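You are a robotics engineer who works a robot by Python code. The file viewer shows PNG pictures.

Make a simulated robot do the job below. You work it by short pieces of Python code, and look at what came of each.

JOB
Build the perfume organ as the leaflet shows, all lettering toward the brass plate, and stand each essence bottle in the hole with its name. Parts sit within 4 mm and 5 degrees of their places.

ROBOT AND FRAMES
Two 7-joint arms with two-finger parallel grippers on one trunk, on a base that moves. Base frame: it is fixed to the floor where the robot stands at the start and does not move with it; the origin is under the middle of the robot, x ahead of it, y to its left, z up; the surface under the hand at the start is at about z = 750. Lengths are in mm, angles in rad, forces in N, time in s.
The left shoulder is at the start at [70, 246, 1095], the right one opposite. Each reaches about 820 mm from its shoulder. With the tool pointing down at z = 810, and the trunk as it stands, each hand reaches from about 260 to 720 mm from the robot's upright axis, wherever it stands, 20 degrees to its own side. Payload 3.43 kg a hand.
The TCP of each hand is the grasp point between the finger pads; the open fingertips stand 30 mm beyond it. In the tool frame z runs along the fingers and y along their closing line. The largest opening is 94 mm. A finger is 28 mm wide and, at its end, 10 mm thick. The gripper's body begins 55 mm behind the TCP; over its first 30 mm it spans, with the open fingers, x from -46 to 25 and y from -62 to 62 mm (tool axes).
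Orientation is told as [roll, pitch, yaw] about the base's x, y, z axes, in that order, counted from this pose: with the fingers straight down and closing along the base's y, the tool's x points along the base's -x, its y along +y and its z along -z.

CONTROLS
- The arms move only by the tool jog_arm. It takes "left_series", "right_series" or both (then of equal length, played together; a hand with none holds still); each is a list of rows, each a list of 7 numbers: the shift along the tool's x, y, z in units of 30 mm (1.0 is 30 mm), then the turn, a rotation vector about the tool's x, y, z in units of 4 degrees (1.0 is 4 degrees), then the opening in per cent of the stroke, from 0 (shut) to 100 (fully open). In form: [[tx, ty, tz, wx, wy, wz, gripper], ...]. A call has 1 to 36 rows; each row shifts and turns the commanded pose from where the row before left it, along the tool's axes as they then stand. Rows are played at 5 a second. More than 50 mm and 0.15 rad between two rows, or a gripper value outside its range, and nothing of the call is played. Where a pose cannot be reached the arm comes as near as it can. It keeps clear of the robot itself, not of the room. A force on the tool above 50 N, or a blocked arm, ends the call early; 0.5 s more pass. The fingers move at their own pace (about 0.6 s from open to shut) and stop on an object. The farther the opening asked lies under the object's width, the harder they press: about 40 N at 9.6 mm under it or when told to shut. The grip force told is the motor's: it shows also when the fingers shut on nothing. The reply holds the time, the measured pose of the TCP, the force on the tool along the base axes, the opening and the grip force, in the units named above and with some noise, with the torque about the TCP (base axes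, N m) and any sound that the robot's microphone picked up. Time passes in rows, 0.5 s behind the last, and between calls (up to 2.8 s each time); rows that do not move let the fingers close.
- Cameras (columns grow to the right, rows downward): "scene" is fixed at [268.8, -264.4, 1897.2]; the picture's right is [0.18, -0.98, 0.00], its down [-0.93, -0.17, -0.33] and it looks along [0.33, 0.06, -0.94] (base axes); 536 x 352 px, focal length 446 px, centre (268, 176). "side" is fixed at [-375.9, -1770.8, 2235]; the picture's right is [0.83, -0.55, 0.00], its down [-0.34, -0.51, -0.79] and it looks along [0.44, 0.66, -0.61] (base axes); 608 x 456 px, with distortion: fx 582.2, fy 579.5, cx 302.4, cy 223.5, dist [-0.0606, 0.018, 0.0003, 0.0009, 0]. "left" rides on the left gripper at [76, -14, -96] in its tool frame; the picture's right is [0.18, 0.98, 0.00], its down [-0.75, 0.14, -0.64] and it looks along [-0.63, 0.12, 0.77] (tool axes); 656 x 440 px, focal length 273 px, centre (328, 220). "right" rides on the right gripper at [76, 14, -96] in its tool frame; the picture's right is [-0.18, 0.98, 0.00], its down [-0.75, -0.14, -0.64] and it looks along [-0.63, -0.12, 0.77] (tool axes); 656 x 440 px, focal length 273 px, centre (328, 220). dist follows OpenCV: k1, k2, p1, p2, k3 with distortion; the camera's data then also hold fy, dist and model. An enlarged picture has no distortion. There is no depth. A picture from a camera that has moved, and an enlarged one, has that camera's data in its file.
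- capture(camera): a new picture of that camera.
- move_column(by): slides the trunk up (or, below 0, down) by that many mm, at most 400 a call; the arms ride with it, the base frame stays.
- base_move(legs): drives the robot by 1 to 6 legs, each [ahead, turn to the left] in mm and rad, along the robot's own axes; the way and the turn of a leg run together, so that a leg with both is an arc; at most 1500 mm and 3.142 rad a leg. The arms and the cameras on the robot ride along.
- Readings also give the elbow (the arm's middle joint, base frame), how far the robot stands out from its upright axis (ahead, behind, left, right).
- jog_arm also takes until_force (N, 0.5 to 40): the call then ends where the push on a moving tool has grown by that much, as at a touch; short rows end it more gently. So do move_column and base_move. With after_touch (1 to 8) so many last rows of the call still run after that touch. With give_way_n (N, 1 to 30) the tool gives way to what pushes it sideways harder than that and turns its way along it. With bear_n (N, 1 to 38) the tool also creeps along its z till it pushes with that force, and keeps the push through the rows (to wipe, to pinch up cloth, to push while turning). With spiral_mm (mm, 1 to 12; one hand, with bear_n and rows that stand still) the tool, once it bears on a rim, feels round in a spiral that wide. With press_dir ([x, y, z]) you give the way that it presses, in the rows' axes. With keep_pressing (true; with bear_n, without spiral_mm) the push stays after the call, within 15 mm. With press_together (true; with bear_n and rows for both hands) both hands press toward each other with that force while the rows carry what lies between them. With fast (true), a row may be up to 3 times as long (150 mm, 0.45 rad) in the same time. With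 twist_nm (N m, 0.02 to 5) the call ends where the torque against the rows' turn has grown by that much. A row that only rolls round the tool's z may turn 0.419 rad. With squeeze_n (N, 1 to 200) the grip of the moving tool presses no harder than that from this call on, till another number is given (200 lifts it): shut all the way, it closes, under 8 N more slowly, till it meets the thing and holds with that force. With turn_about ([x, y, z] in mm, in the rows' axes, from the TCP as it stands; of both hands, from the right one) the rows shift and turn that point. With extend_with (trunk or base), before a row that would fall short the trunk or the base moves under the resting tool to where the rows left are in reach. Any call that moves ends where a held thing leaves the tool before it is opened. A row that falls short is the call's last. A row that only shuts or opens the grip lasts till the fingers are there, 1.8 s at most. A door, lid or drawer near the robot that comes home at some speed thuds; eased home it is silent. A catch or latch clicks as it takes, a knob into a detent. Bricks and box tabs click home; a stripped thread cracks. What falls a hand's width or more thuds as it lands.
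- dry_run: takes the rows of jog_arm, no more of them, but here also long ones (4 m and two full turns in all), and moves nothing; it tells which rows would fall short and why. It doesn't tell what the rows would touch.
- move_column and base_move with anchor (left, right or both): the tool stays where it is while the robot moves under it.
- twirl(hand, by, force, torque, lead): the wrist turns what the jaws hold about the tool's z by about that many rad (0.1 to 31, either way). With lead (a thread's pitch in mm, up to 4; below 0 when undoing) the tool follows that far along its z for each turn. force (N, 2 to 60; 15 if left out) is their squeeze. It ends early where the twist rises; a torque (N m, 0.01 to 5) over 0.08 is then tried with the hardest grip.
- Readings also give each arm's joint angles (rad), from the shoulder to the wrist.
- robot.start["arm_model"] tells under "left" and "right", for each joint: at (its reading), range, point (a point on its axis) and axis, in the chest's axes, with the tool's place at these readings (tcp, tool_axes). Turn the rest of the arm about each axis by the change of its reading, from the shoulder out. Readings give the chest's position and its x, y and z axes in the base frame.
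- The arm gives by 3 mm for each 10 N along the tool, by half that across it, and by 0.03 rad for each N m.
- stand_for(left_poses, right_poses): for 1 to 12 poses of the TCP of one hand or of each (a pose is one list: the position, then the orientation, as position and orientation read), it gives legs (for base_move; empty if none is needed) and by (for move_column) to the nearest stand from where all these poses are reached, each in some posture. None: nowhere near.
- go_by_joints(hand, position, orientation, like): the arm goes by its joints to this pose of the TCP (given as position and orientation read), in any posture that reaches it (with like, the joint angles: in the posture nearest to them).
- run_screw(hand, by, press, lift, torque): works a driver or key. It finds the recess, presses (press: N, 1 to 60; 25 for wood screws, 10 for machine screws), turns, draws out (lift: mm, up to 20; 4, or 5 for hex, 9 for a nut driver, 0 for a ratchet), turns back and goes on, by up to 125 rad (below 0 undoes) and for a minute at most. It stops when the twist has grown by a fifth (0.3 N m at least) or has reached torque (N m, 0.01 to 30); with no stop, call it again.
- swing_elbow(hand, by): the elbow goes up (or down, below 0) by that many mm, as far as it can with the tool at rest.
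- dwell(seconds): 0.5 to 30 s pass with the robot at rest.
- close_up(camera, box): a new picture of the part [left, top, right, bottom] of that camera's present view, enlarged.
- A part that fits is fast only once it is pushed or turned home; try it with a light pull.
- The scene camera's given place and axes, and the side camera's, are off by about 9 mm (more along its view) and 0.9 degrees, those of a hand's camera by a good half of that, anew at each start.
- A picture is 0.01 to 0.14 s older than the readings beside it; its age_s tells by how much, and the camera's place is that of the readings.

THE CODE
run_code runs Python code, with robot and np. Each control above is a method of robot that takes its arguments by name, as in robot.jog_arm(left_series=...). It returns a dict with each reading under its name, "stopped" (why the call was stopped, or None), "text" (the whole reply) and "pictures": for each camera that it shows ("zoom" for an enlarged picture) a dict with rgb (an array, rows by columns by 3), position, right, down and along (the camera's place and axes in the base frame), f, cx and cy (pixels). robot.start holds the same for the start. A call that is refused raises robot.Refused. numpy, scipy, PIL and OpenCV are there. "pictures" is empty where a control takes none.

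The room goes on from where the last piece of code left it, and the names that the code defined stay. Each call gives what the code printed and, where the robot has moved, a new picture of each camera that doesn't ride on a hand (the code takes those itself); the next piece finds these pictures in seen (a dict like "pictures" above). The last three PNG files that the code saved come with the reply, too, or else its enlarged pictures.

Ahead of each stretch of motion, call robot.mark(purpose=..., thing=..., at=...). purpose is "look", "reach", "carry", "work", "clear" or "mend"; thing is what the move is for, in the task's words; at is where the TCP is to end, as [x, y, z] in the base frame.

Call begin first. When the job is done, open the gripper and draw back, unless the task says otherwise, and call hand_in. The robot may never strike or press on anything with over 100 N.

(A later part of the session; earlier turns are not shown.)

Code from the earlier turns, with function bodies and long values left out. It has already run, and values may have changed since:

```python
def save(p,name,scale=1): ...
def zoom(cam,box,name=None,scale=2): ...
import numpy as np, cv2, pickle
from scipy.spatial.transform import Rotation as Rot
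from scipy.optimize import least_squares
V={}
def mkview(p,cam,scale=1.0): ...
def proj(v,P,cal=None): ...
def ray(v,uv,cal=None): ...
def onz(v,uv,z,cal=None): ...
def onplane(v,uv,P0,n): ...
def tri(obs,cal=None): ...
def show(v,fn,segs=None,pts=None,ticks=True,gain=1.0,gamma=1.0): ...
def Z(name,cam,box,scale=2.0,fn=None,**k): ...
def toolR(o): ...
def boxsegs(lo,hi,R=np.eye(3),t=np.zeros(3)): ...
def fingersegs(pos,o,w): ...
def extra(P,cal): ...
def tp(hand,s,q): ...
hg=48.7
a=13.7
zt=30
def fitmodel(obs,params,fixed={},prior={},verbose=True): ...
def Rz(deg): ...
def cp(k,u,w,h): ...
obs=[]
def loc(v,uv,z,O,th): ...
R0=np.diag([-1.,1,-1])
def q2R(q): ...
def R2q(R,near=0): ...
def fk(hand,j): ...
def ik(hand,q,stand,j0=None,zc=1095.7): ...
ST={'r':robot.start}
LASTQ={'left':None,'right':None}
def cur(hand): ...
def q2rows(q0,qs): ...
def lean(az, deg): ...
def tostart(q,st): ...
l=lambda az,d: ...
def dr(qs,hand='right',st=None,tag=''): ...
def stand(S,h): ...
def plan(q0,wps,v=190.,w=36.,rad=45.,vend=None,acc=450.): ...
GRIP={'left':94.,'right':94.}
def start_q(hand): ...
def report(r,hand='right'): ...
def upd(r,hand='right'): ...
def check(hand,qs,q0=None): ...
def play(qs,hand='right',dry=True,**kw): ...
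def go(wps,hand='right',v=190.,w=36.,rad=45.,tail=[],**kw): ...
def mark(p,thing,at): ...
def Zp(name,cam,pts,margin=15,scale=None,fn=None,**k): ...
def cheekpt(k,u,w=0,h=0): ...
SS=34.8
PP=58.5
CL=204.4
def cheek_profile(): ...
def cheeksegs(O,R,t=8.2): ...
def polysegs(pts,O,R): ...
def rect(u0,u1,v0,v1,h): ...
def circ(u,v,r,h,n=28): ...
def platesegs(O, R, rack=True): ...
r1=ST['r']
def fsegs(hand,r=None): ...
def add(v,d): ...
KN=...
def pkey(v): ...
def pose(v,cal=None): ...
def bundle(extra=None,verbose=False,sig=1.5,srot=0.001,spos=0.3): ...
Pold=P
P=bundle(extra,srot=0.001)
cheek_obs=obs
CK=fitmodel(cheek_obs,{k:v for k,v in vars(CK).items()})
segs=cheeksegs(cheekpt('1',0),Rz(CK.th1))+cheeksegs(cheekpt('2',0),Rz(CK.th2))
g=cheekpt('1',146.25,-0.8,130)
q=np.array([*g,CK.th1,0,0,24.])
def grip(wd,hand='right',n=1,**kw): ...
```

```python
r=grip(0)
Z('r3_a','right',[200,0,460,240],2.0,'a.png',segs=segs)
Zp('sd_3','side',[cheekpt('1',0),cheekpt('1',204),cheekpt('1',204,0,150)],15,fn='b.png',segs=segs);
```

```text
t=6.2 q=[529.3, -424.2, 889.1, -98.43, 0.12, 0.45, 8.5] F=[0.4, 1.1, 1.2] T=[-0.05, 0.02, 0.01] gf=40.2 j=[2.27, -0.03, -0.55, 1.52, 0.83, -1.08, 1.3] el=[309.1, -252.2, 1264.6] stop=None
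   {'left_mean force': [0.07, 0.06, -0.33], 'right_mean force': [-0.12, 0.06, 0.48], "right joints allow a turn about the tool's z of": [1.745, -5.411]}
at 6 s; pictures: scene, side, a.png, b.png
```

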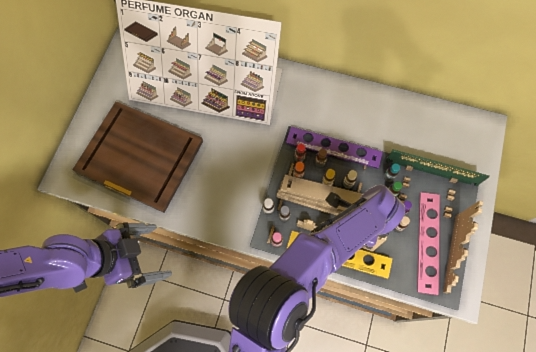

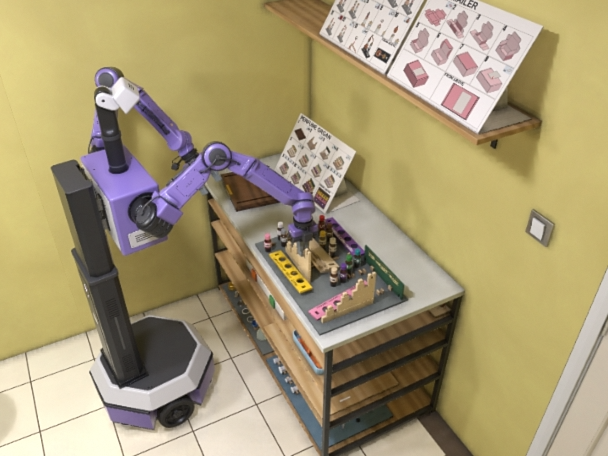

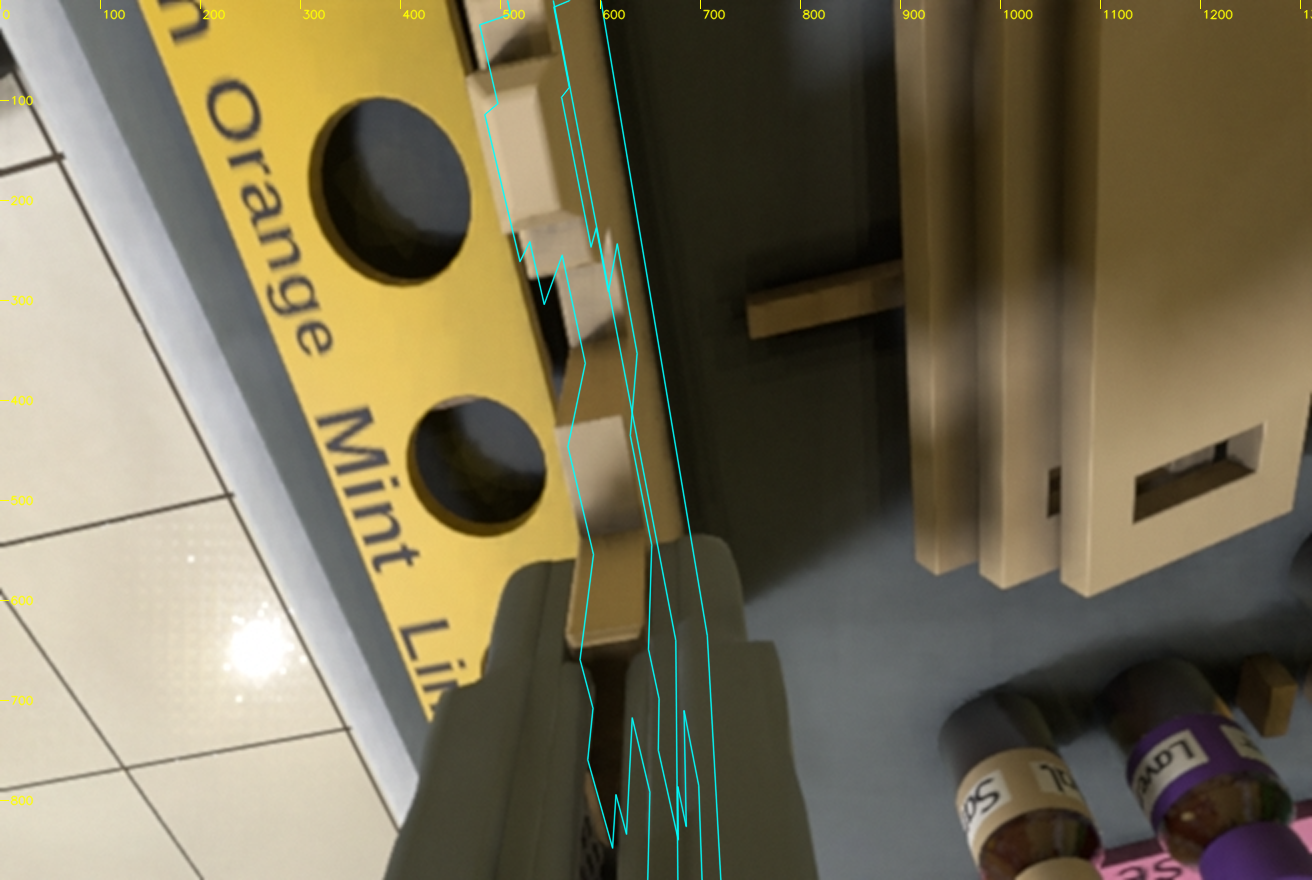

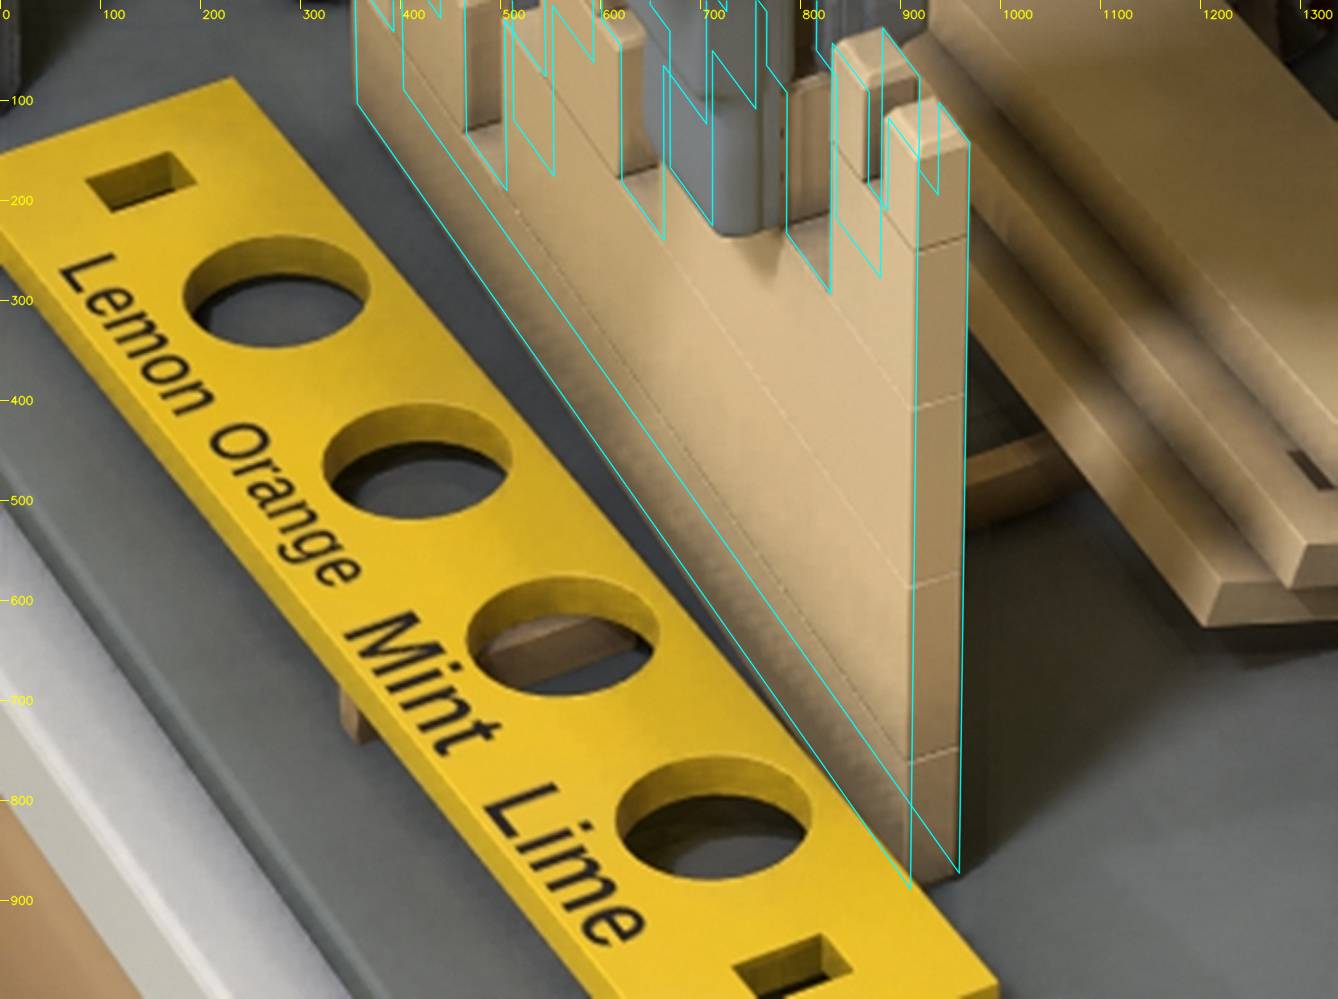

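```python
q=cur('right');q[6]=0
a1=np.array([q[0],q[1],985,q[3],0,0,0]);a2=np.array([469,-289,990,-52,0,0,0])
mark('carry','first side cheek',[660,60,990])
go([a1,a2],v=[130,170],rad=20)
r=robot.base_move(legs=[[112,0],[0,np.radians(38)]]);ST['r']=r;LASTQ['right'][3]+=38;LASTQ['left'][3]+=38
report(r);report(r,'left');print(r['robot x, y, heading'],r['stands out'])
```

```text
t=9.1 q=[468.3, -288.1, 989.7, -51.91, -0.18, -0.51, 8.4] F=[0.3, 0.5, -0.8] T=[0.0, 0.01, -0.02] gf=40.0 j=[2.79, -0.23, -0.26, 1.92, 0.68, -1.11, 0.81] el=[195.0, -189.1, 1351.1] stop=None
   {"right joints allow a turn about the tool's z of": [0.524, -5.236]}
t=12.3 q=[658.5, 60.7, 988.4, -13.98, 0.06, -0.25, 8.4] F=[1.0, -0.1, -0.9] T=[-0.01, -0.01, 0.0] gf=39.9 j=[2.78, -0.23, -0.26, 1.92, 0.68, -1.11, 0.82] el=[382.9, -23.5, 1351.3] stop=None
t=12.3 q=[405.6, 244.2, 993.5, -19.13, -11.65, -33.13, 93.9] F=[-1.6, -0.8, 0.2] T=[0.01, 0.01, -0.04] gf=0.0 j=[2.9, 0.27, 0.62, 2.37, -0.32, -0.22, -0.11] el=[51.1, 339.6, 1365.7] stop=None
[110.9, 0.3, 0.662] [521.0, 272.0, 379.0, 342.0]
at 12 s; pictures: scene, side
```

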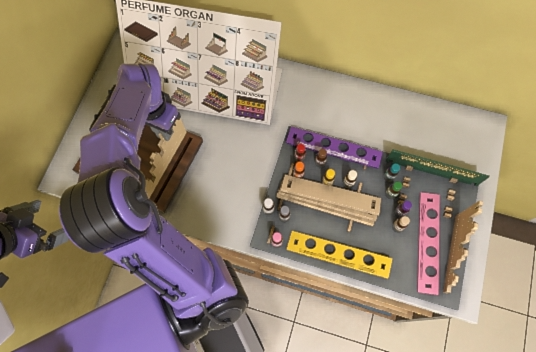

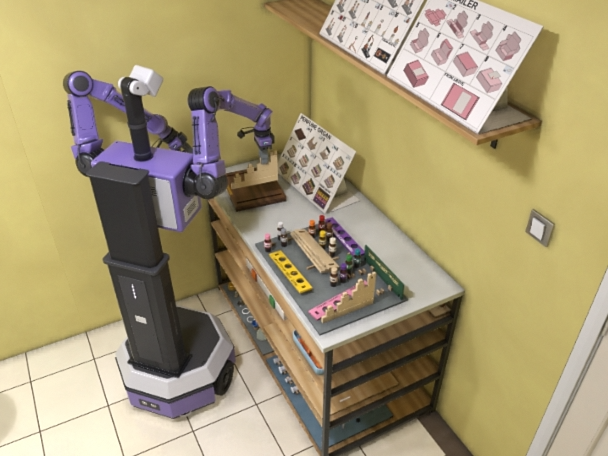

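```python
def organ_frame():
    f=(P['SRf_i']+P['SRf_o']+P['SLf_i']+P['SLf_o'])/4;b=(P['SRb_i']+P['SRb_o']+P['SLb_i']+P['SLb_o'])/4
    l=(P['SLf_i']+P['SLf_o']+P['SLb_i']+P['SLb_o'])/4;rr=(P['SRf_i']+P['SRf_o']+P['SRb_i']+P['SRb_o'])/4
    t1=np.degrees(np.arctan2(*(b-f)[[1,0]]));t2=np.degrees(np.arctan2(*(l-rr)[[1,0]]))-90
    th=(t1+t2)/2;c=(f+b)/2
    print('len',np.linalg.norm(b-f),'span',np.linalg.norm(l-rr),t1,t2,c)
    return c-Rz(th)@[CL/2,0,0],th
OO,OT=organ_frame()
def og(u,v,h=0): return OO+Rz(OT)@np.array([u,v,h],float)   # h from the base's top
def basesegs():
    s=[]
    for v in(-112.5,112.5): s+=polysegs(rect(-0.6,CL+0.6,v-4.6,v+4.6,0),OO,Rz(OT))
    return s
def held(hand,local,Rl,r=None):
    r=r or ST['r'];R=toolR(r[hand+'_orientation']);return np.array(r[hand+'_position'])+R@np.array(local),R@Rl
CH_IN=(np.array([147.1,0,130.7]),R0.copy())
sg=basesegs()+cheeksegs(*held('right',*CH_IN))
r4=ST['r']
Z('l4','left',[200,20,440,260],2.0,'a.png',segs=sg)
Zp('sd_4','side',[og(0,140),og(0,-140),og(204,140),og(204,-140),cur('right')[:3]],15,fn='b.png',segs=sg+fsegs('right'))
Z('r4','right',[200,0,640,295],2.0,'c.png',segs=sg);
```

```text
len 205.55843060891596 span 224.95044743702292 -13.752665095605682 -13.861644818759103 [665.21331664 185.22708093 775.59952394]
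at 12 s; pictures: a.png, b.png, c.png
```

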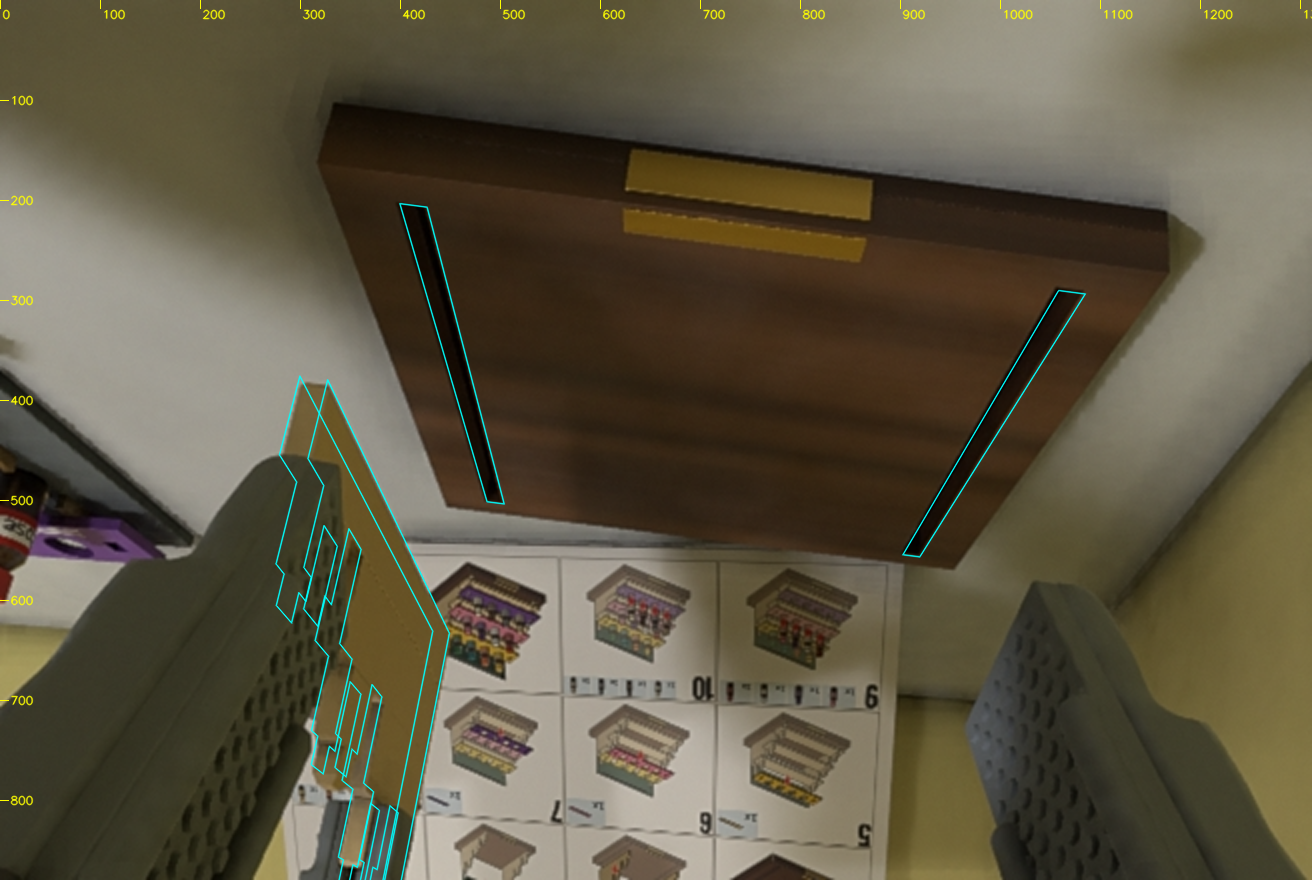

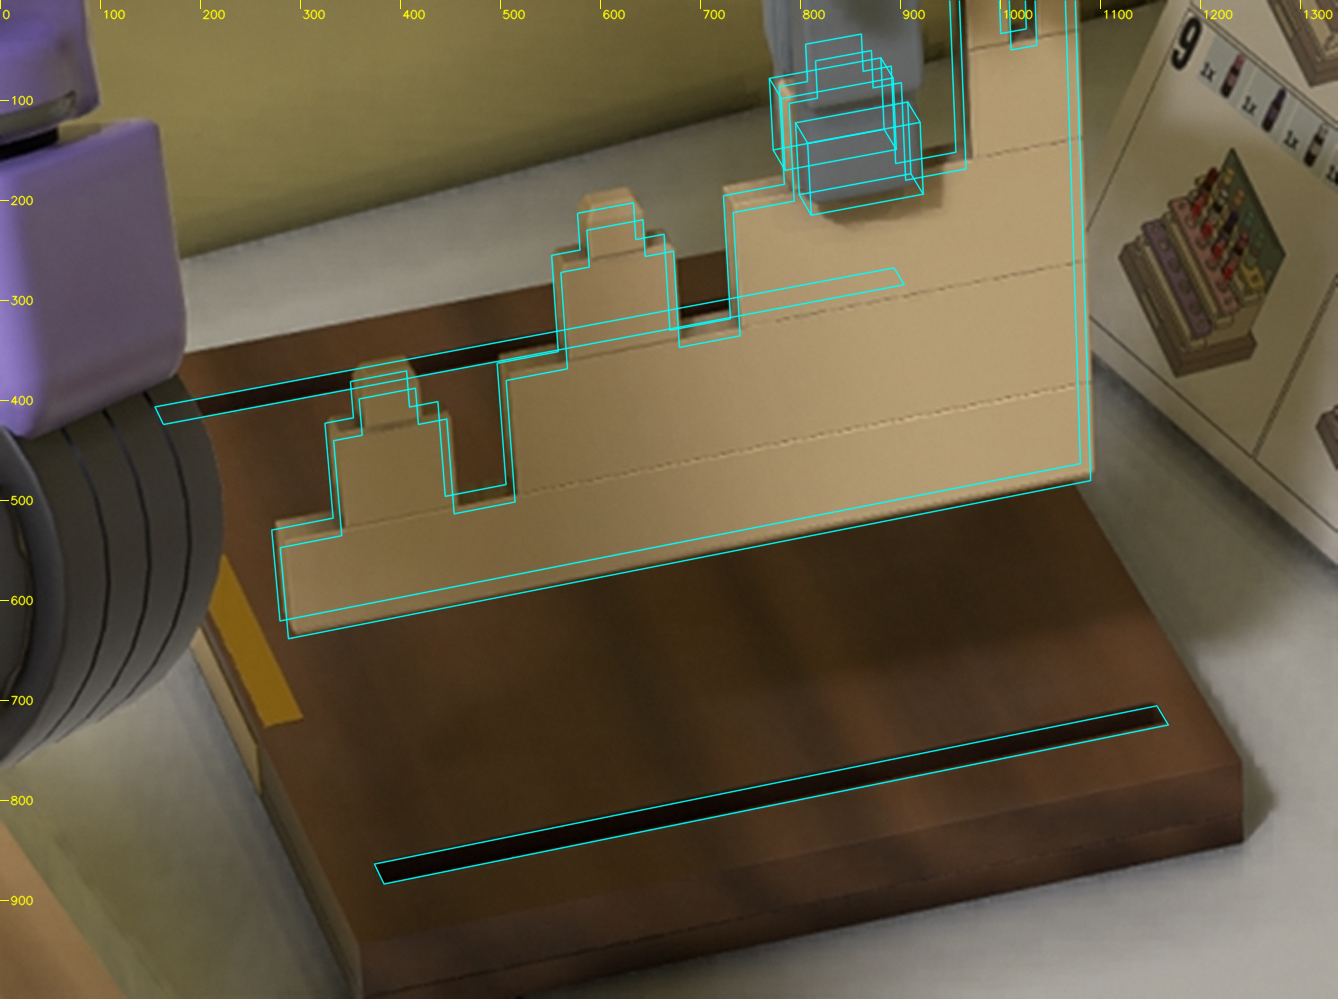

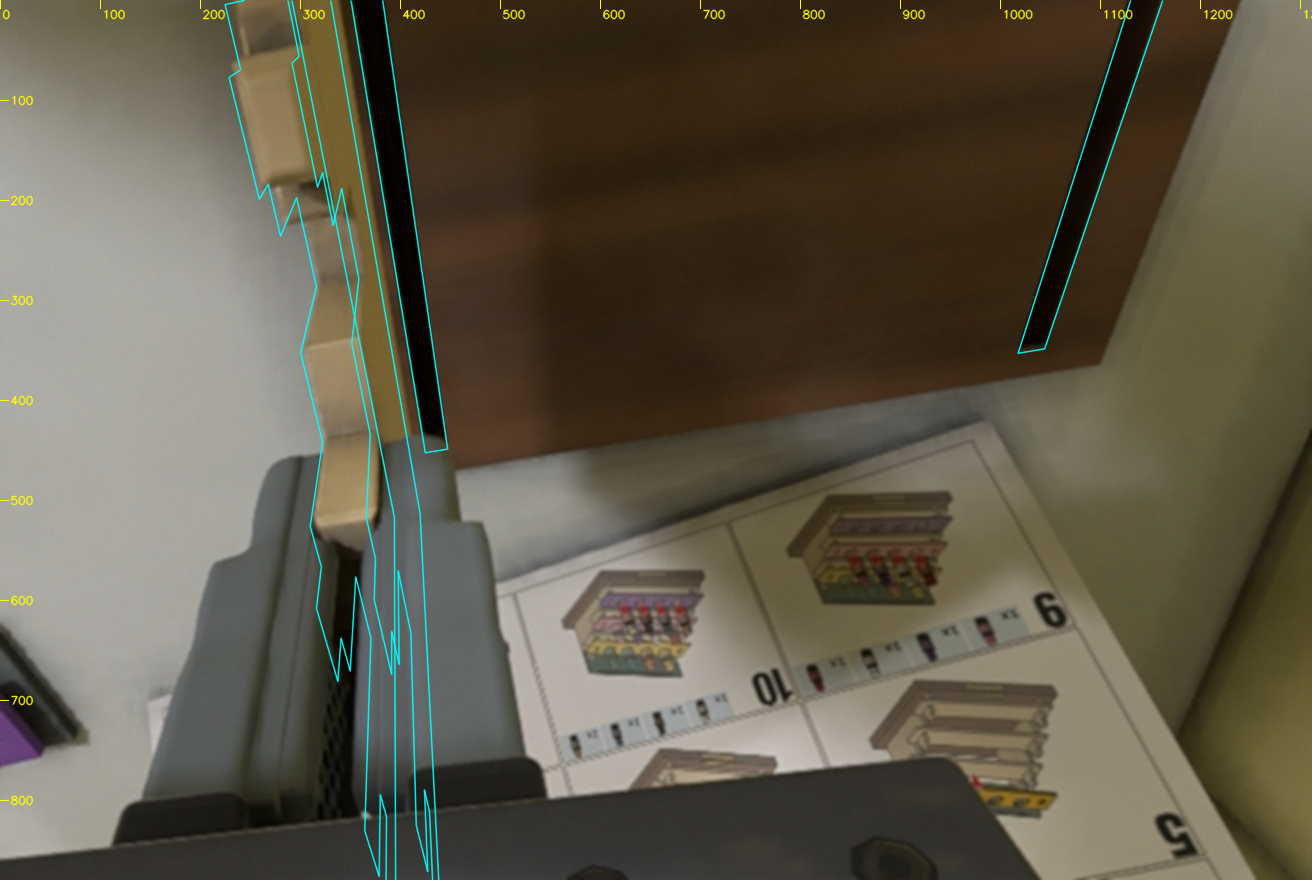

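```python
t=og(147.1,112.5,130+7)
mark('carry','first side cheek',og(147.1,112.5,116))
go([[*(t+[0,0,40]),OT,0,0,0],[*t,OT,0,0,0]],v=[170,70],rad=30)
print(t)
def look_org(tag,sg,ptsL,ptsS=None,rbox=[200,0,460,240],m=20,gain=1.3):
    Zp('l'+tag,'left',ptsL,m,fn='a.png',segs=sg,gain=gain)
    Zp('sd_'+tag,'side',ptsS if ptsS is not None else ptsL,m,fn='b.png',segs=sg,gain=1.1)
    if rbox is not None: Z('r'+tag,'right',rbox,2.0,'c.png',segs=sg,gain=gain)
sg=basesegs()+cheeksegs(*held('right',*CH_IN))
look_org('5',sg,[og(0,112.5,0),og(204,112.5,0),og(0,112.5,40)],[og(0,112.5,0),og(204,112.5,0),og(204,112.5,100)])
```

```text
t=15.0 q=[736.0, 283.1, 912.9, -13.98, -0.06, -0.22, 8.3] F=[-0.4, 0.1, 0.3] T=[0.0, -0.01, -0.01] gf=39.2 j=[2.0, -0.22, -0.13, 0.77, 0.64, -1.46, 1.4] el=[493.0, 62.8, 1188.4] stop=None
   {"right joints allow a turn about the tool's z of": [1.571, -4.712]}
[735.66456498 283.76073816 912.59952394]
at 15 s; pictures: scene, side, a.png, b.png, c.png
```

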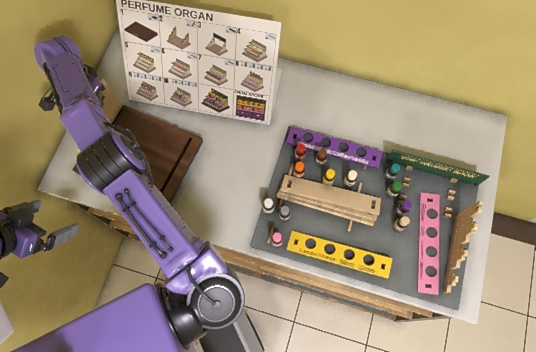

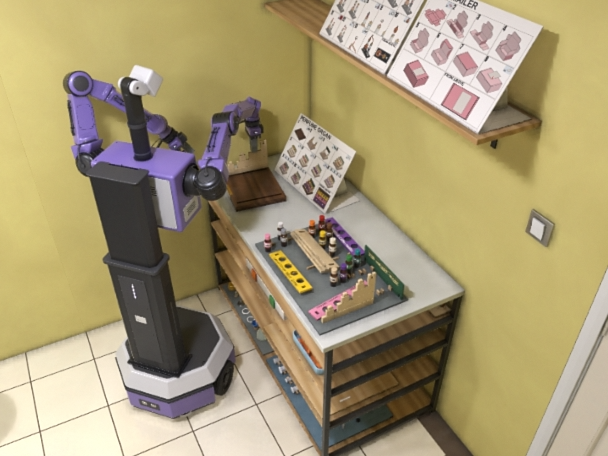

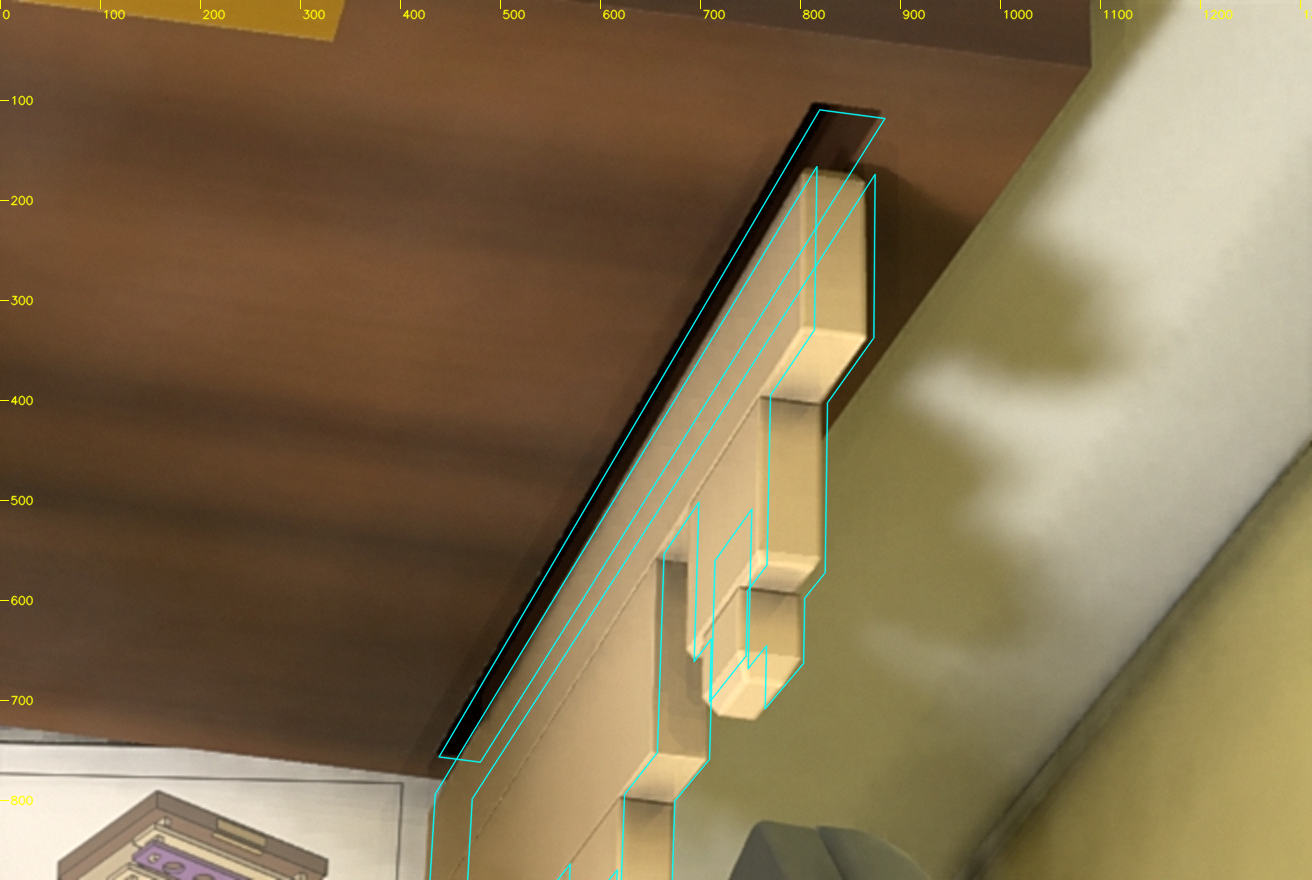

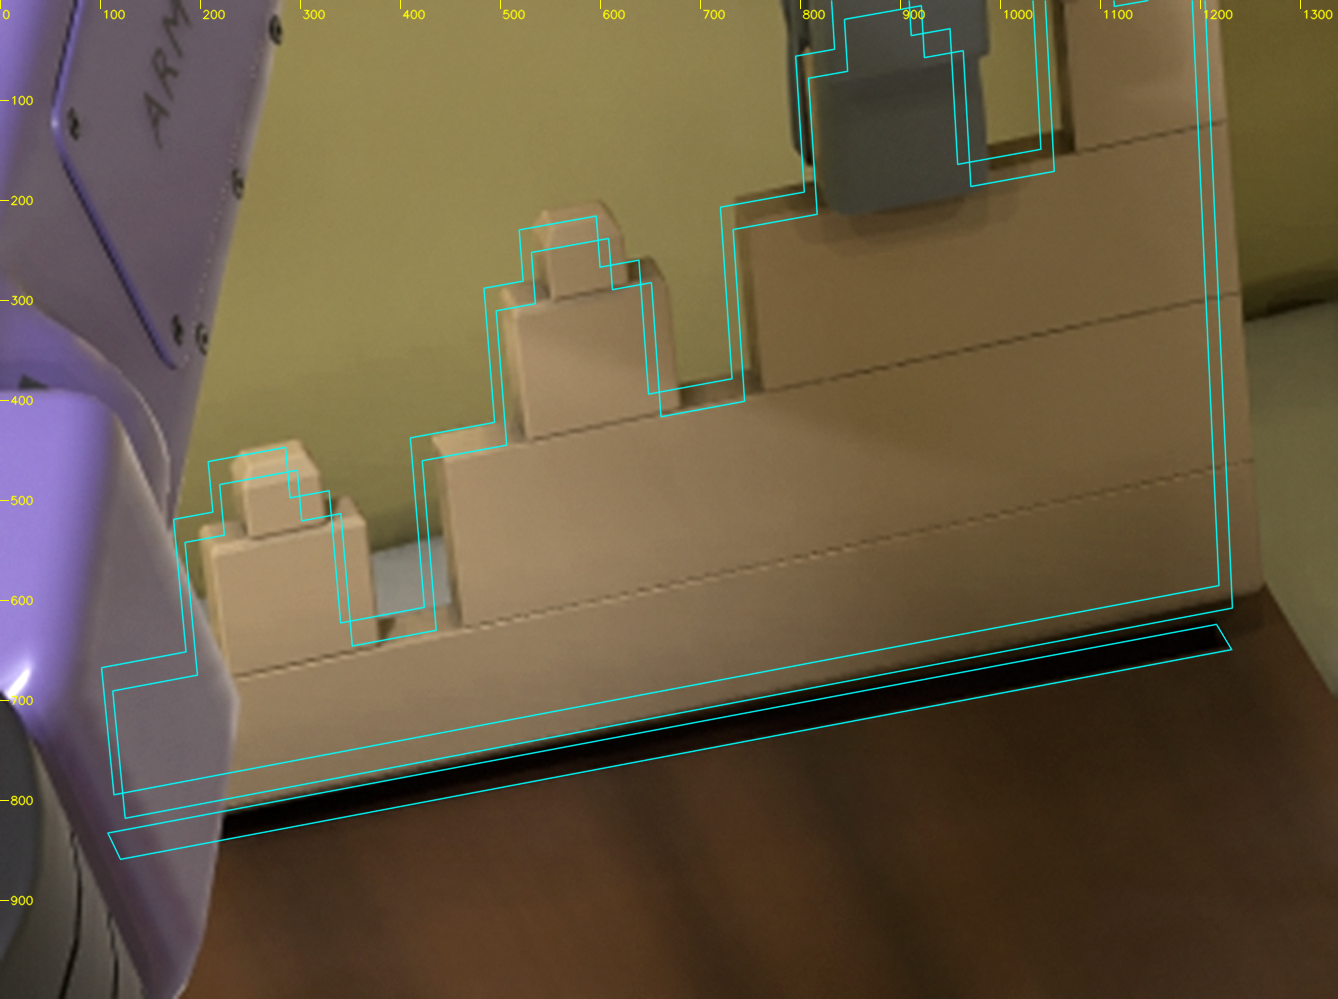

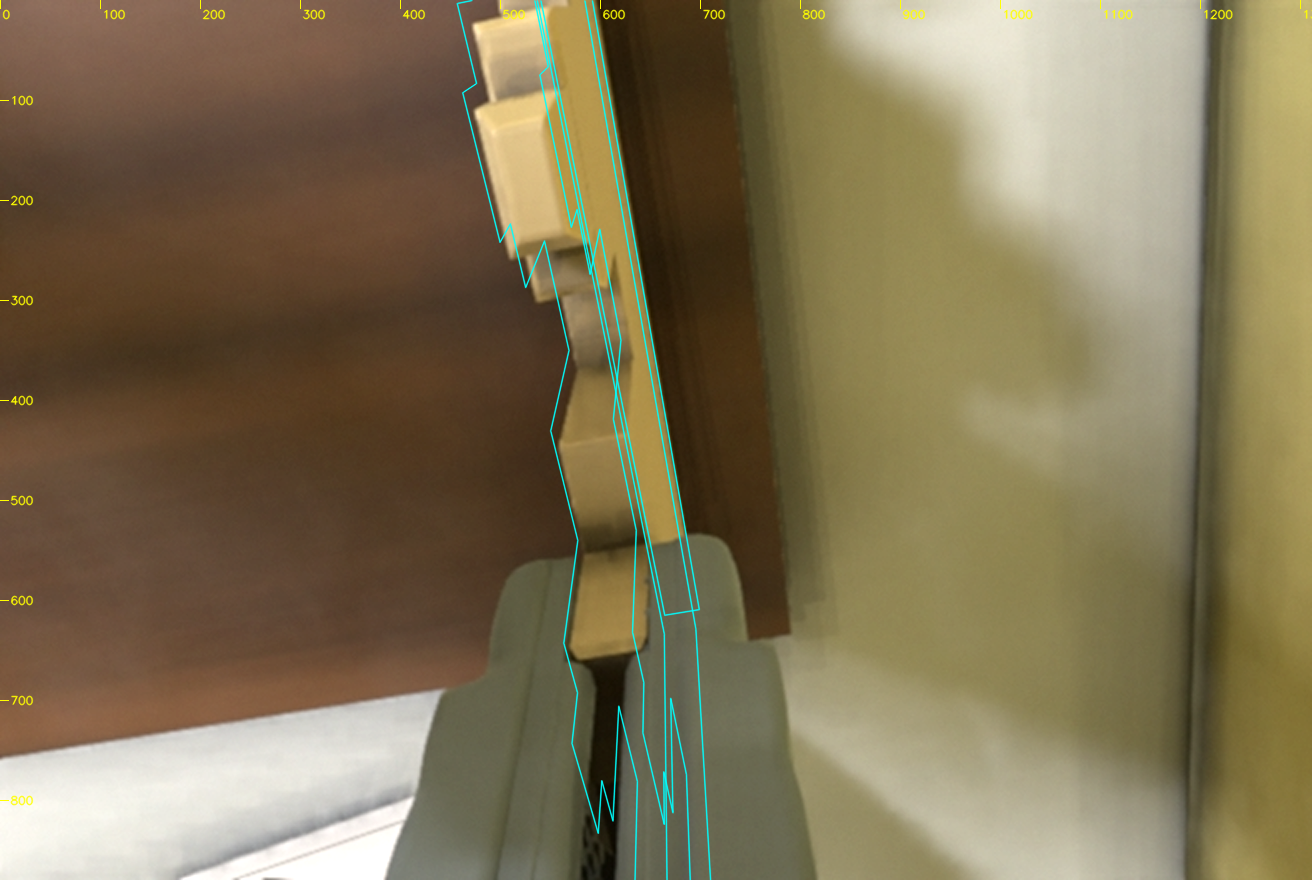

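```python
add('l4',{'SRf_o':(399,200),'SRf_i':(428,204),'SLf_i':(1055,287),'SLf_o':(1084,290),'B_FL':(1170,272),'B_BR':(447,506),'B_BL':(955,569),'br_ri':(624,231),'br_li':(860,262),'br_ro':(623,209),'br_lo':(866,239),'B_FR':(318,161)})
add('l5',{'SLf_i':(812,101),'SLf_o':(881,110),'B_FL':(1092,66),'br_li':(333,41)})
add('r4',{'SLb_o':(1044,344),'SLb_i':(1018,348),'B_BL':(1100,364)})
add('sd_4',{'SRf_i':(374,864),'SRf_o':(384,883),'SRb_i':(1158,706),'SRb_o':(1168,724),'B_BR':(1241,761),'B_FR':(357,942),'br_ri':(303,718),'br_ro':(266,726)})
P=bundle(extra)
OO,OT=organ_frame()
def fitpose(obs,O,R,prior=None,verbose=True):
    """obs: (view,uv,local point); returns O,R"""
    def mk(x): return O+x[3:],Rot.from_rotvec(x[:3]/100).as_matrix()@R
    def res(x):
        o,r=mk(x);out=[]
        for v,uv,pl in obs:
            Pw=o+r@np.array(pl,float);Rc,pc=pose(V[v]);d=(Pw-pc)@Rc[:,2]
            out.append((proj(v,Pw)-uv)*d/V[v]['f']/0.4)
        out.append(x/(np.array([20,20,20,30,30,30.]) if prior is None else np.array(prior)))
        return np.concatenate(out)
    s=least_squares(res,np.zeros(6),loss='soft_l1')
    if verbose: print('res',(np.linalg.norm(s.fun[:-6].reshape(-1,2),axis=1)*0.4).round(1))
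    return mk(s.x)
def inorg(O,R): return (Rz(-OT)@(O-OO)).round(2),np.degrees(Rot.from_matrix(Rz(-OT)@R).as_rotvec()).round(2)
t2=4.4;H1=28.6
ob=[('l5',(800,327),(0,-t2,H1)),('l5',(866,336),(0,t2,H1)),('l5',(761,396),(15.2,-t2,H1)),('l5',(823,403),(15.2,t2,H1)),('l5',(657,558),(PP,-t2,H1)),('l5',(652,752),(PP,-t2,H1+SS)),('l5',(707,759),(PP,t2,H1+SS)),('l5',(620,796),(PP+15.2,-t2,H1+SS)),('l5',(673,803),(PP+15.2,t2,H1+SS)),
('sd_5',(460,626),(PP,-t2,H1)),('sd_5',(444,459),(PP,-t2,H1+SS)),('sd_5',(378,643),(43.3,-t2,H1)),('sd_5',(526,441),(PP+15.2,-t2,H1+SS)),('sd_5',(680,407),(PP+43.3,-t2,H1+SS)),('sd_5',(763,389),(2*PP,-t2,H1+SS)),('sd_5',(747,220),(2*PP,-t2,H1+2*SS)),('sd_5',(1075,152),(3*PP,-t2,H1+2*SS)),('sd_5',(1226,121),(CL,-t2,H1+2*SS)),('sd_5',(1241,293),(CL,-t2,H1+SS)),('sd_5',(1254,459),(CL,-t2,H1)),
('r5',(559,442),(2*PP,-t2,H1+2*SS)),('r5',(625,434),(2*PP,t2,H1+2*SS)),('r5',(583,553),(2*PP+15.2,-t2,H1+2*SS)),('r5',(648,545),(2*PP+15.2,t2,H1+2*SS))]
O,R=fitpose(ob,*held('right',*CH_IN));print(inorg(O,R),inorg(*held('right',*CH_IN)))
O2,R2=fitpose(ob[:20],*held('right',*CH_IN));print(inorg(O2,R2))
print('back bottom',inorg(O+R@[CL,0,0],R)[0])
```

```text
cost 125.0
scene [-0.12 -0.83 -0.09] [  4.1 -10.   -7.9] sd [0.1  0.07 0.05] [1.4 1.8 0.9]
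side [0.25 0.26 0.09] [-2.6  4.1  5.5] sd [0.05 0.06 0.06] [2.1 2.  2.6]
left [ 0.33 -0.6  -0.07] [ 3.2 -2.   1.2] sd [0.1  0.08 0.06] [0.5 0.5 0.6]
right [-0.29 -0.28 -0.45] [3.2 2.4 3.2] sd [0.09 0.1  0.08] [0.4 0.4 0.4]
('left', 290, 269, 1029) [ 0.01 -0.04  0.01] [0.  0.1 0.2] sd [0.05 0.05 0.05] [0.3 0.3 0.3]
('left', 290, 270, 1028) [ 0.03 -0.04  0.01] [0.1 0.1 0.1] sd [0.05 0.05 0.05] [0.3 0.3 0.3]
('left', 306, 104, 1030) [ 0.01  0.03 -0.06] [-0.1 -0.  -0.1] sd [0.05 0.05 0.05] [0.3 0.3 0.3]
('left', 518, 100, 1176) [-0.02  0.03  0.06] [-0.1 -0.  -0.3] sd [0.04 0.05 0.05] [0.3 0.3 0.3]
('right', 384, -326, 1184) [ 0.01 -0.01  0.09] [0.2 0.1 0.1] sd [0.05 0.05 0.06] [0.3 0.3 0.3]
('right', 555, -348, 1059) [ 0.01  0.04 -0.04] [-0.3 -0.1 -0. ] sd [0.05 0.05 0.05] [0.3 0.3 0.3]
('right', 587, 94, 1084) [-0.01 -0.04 -0.03] [ 0.2 -0.1  0.1] sd [0.05 0.06 0.06] [0.3 0.3 0.3]
Rose [ 736.2 -254.8  837.8] [0.5 0.5 0.5] [0.7, 2.7, 5.7]
Lime [ 676.9 -510.5  837.9] [0.4 0.5 0.5] [0.3, 2.5, 0.2, 4.2, 0.5]
S2_FL [ 620.5 -217.3  790.6] [0.4 0.4 0.5] [0.6, 1.1, 5.7]
known [5.4, 7.3, 3.5, 7.8, 7.8, 15.3, 9.9, 9.2, 5.3, 5.7, 2.2, 1.6, 2.5, 3.0, 5.5, 2.5, 2.8, 2.2, 8.5, 6.4, 1.7, 3.1, 7.0]
len 205.75894531179125 span 224.92640309357432 -13.643304255529465 -13.821445980150841 [664.69173935 185.2200705  774.74477428]
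res [0.6 0.2 0.1 0.2 0.3 0.1 0.2 0.1 0.1 0.4 0.3 0.3 0.1 0.3 0.4 0.  1.3 0.2
 0.6 0.5 0.6 0.1 0.4 0.2]
(array([  6.71, 113.39,   3.61]), array([-0.25, -1.9 , -0.41])) (array([  1.66, 112.64,   6.87]), array([-0.  , -0.23, -0.25]))
res [0.6 0.2 0.1 0.2 0.3 0.1 0.2 0.1 0.1 0.5 0.2 0.3 0.2 0.3 0.4 0.1 1.3 0.2
 0.5 0.5]
(array([  6.76, 113.42,   3.62]), array([-0.2 , -1.88, -0.37]))
back bottom [210.99 111.92  10.39]
at 15 s; pictures: none, as the robot has not moved
```

```python
def inhand(O,R,hand='right'):
    r=ST['r'];Rt=toolR(r[hand+'_orientation']);return Rt.T@(O-np.array(r[hand+'_position'])),Rt.T@R
def tcp_for(O,R,IN,g=0,hand='right'):
    Rt=R@IN[1].T;p=O-Rt@IN[0];return np.array([*p,*R2q(Rt,cur(hand)[3]),g])
CH_IN=inhand(O,R);print(CH_IN[0])
qa=tcp_for(og(0,112.5,4),Rz(OT),CH_IN);qb=tcp_for(og(0,112.5,-20),Rz(OT),CH_IN);print(qa,qb)
mark('carry','first side cheek',qb+[0,0,5,0,0,0,0])
qs=plan(start_q('right'),[qa],v=25)+[qa]+plan(qa,[qb],v=20)
r=play(qs,until_force=6)
print(inorg(*held('right',*CH_IN)))
sg=basesegs()+cheeksegs(*held('right',*CH_IN),t=8.8)
look_org('6',sg,[og(0,112.5,0),og(204,112.5,0),og(0,112.5,40)],[og(0,112.5,0),og(204,112.5,0),og(204,112.5,100)],rbox=None)
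```

```text
[142.06745014   0.76659758 133.98038064]
[ 7.33651915e+02  2.83235849e+02  9.08516236e+02 -1.35660580e+01
  6.34250570e-01  1.56778636e+00  0.00000000e+00] [ 7.33651915e+02  2.83235849e+02  8.84516236e+02 -1.35660580e+01
  6.34250570e-01  1.56778636e+00  0.00000000e+00]
t=16.9 q=[734.7, 284.1, 905.9, -13.69, 0.45, 1.84, 8.3] F=[-0.1, -1.1, 2.3] T=[-0.07, -0.07, -0.05] gf=39.8 j=[1.96, -0.2, -0.11, 0.73, 0.65, -1.49, 1.4] el=[504.5, 57.9, 1178.8] stop=stopped in row 7 (right hand): the force on the tool changed by as much as was asked; the commanded pose now lies on the row's line, as far along as the tool got
   {"right joints allow a turn about the tool's z of": [1.571, -4.712], 'stopped in row 7 (right hand)': "the force on the tool changed by as much as was asked; the commanded pose now lies on the row's line, as far along as the tool got"}
(array([  0.32, 113.34,   1.94]), array([-0.25,  0.22, -0.12]))
at 17 s; pictures: scene, side, a.png, b.png
```

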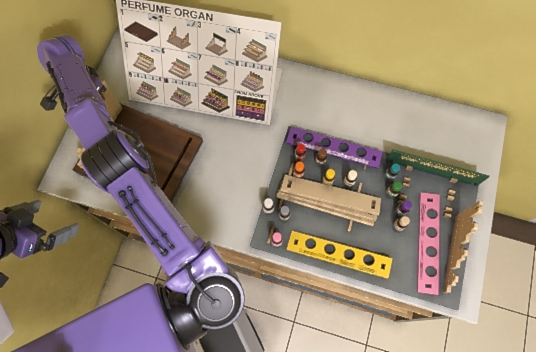

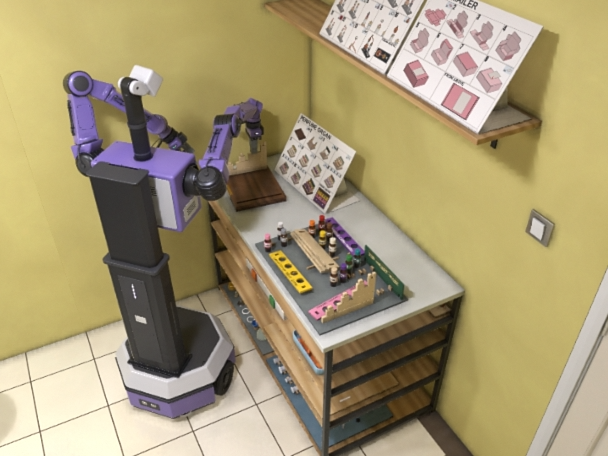

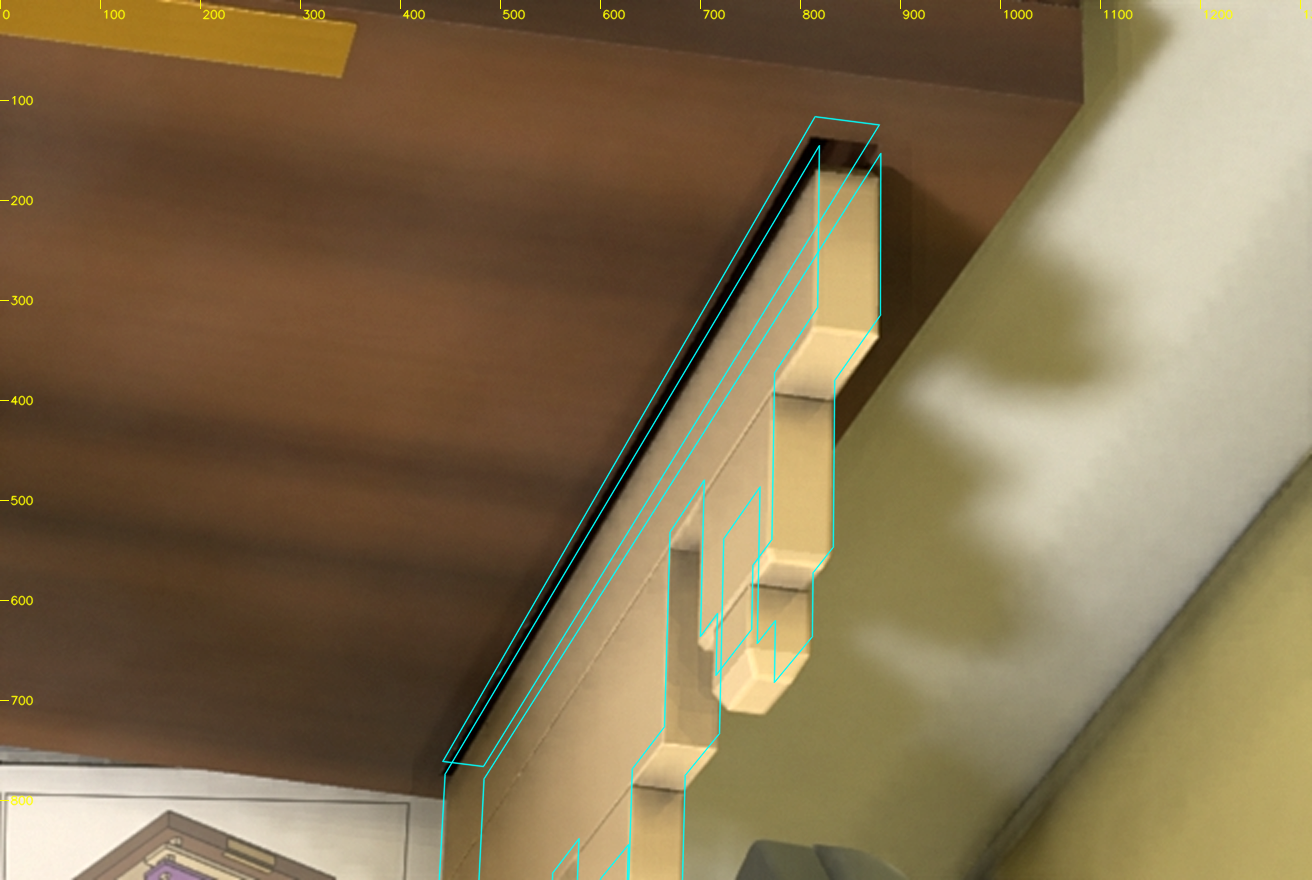

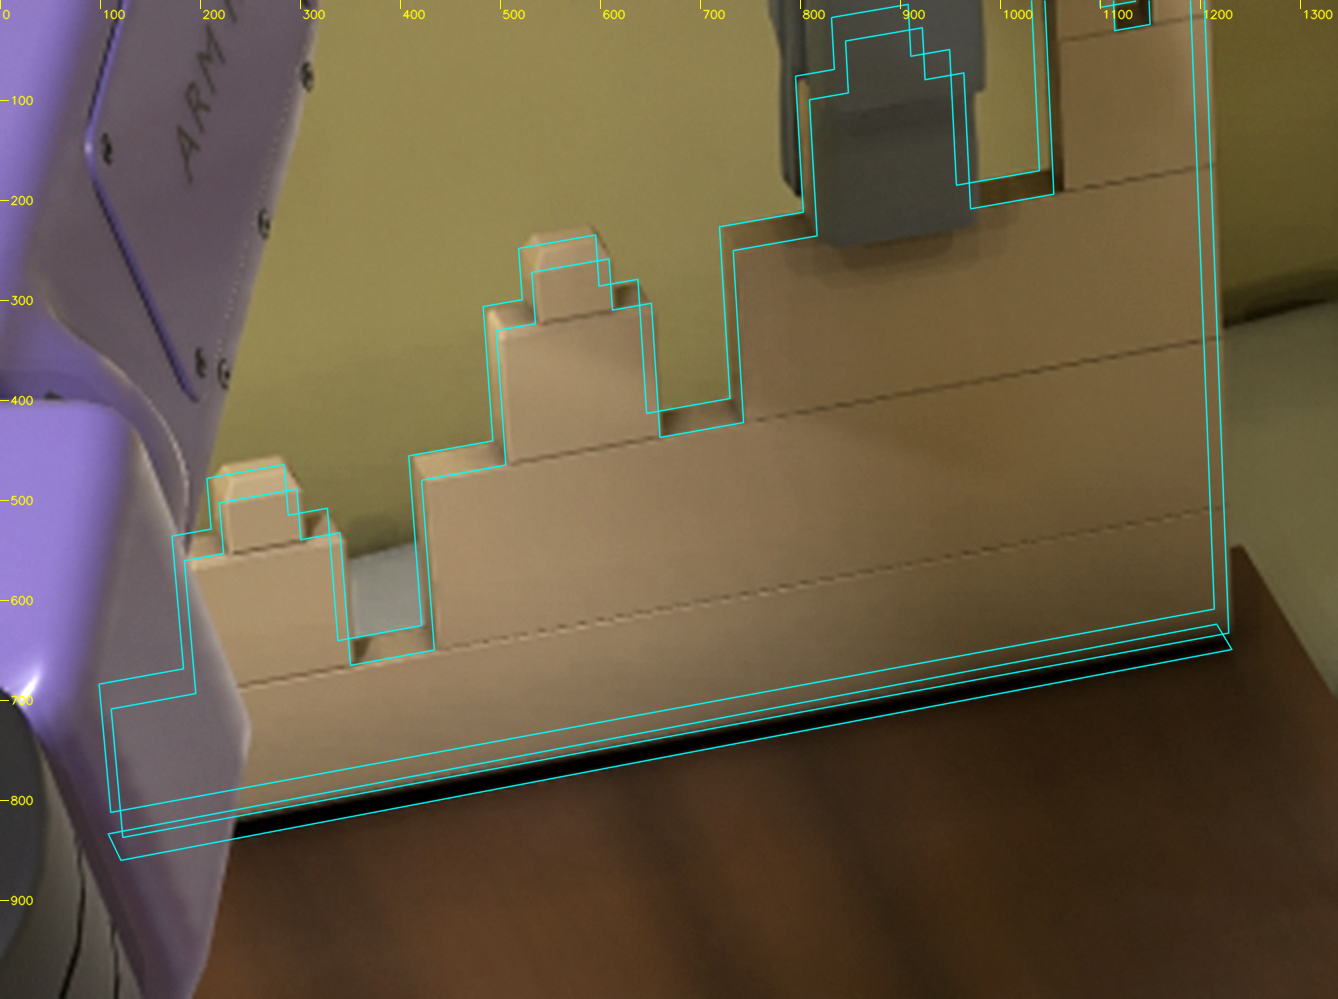

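```python
qa=tcp_for(og(0,112.4,2),Rz(OT),CH_IN);qb=tcp_for(og(0,112.4,-20),Rz(OT),CH_IN)
qs=[qa,qa]+plan(qa,[qb],v=15)
r=play(qs,until_force=8)
print(inorg(*held('right',*CH_IN)))
sg=basesegs()
look_org('7',None,[og(0,112.5,0),og(204,112.5,0),og(0,112.5,40)],[og(0,112.5,0),og(204,112.5,0),og(204,112.5,100)],rbox=None)
print(ST['r']['left_position'],ST['r']['left_orientation'],ST['r']['chest position'],ST['r']['chest axes'])
```

```text
t=18.6 q=[732.3, 284.1, 905.8, -13.18, 0.69, 1.19, 8.3] F=[1.3, -0.1, 1.1] T=[0.04, -0.04, 0.01] gf=39.6 j=[1.98, -0.2, -0.12, 0.76, 0.64, -1.46, 1.38] el=[499.4, 59.8, 1182.7] stop=stopped in row 6 (right hand): the force on the tool changed by as much as was asked; the commanded pose now lies on the row's line, as far along as the tool got
   {"right joints allow a turn about the tool's z of": [1.745, -4.712], 'stopped in row 6 (right hand)': "the force on the tool changed by as much as was asked; the commanded pose now lies on the row's line, as far along as the tool got"}
(array([ -0.72, 112.4 ,   0.39]), array([ 0.15, -0.35,  0.38]))
[406.0, 244.1, 994.7] [-0.003, -0.613, -0.333] [112.7, 0.1, 1094.8] [[0.7888, 0.6146, 0.0002], [-0.6146, 0.7888, -0.0001], [-0.0002, -0.0001, 1.0]]
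at 19 s; pictures: scene, side, a.png, b.png
```

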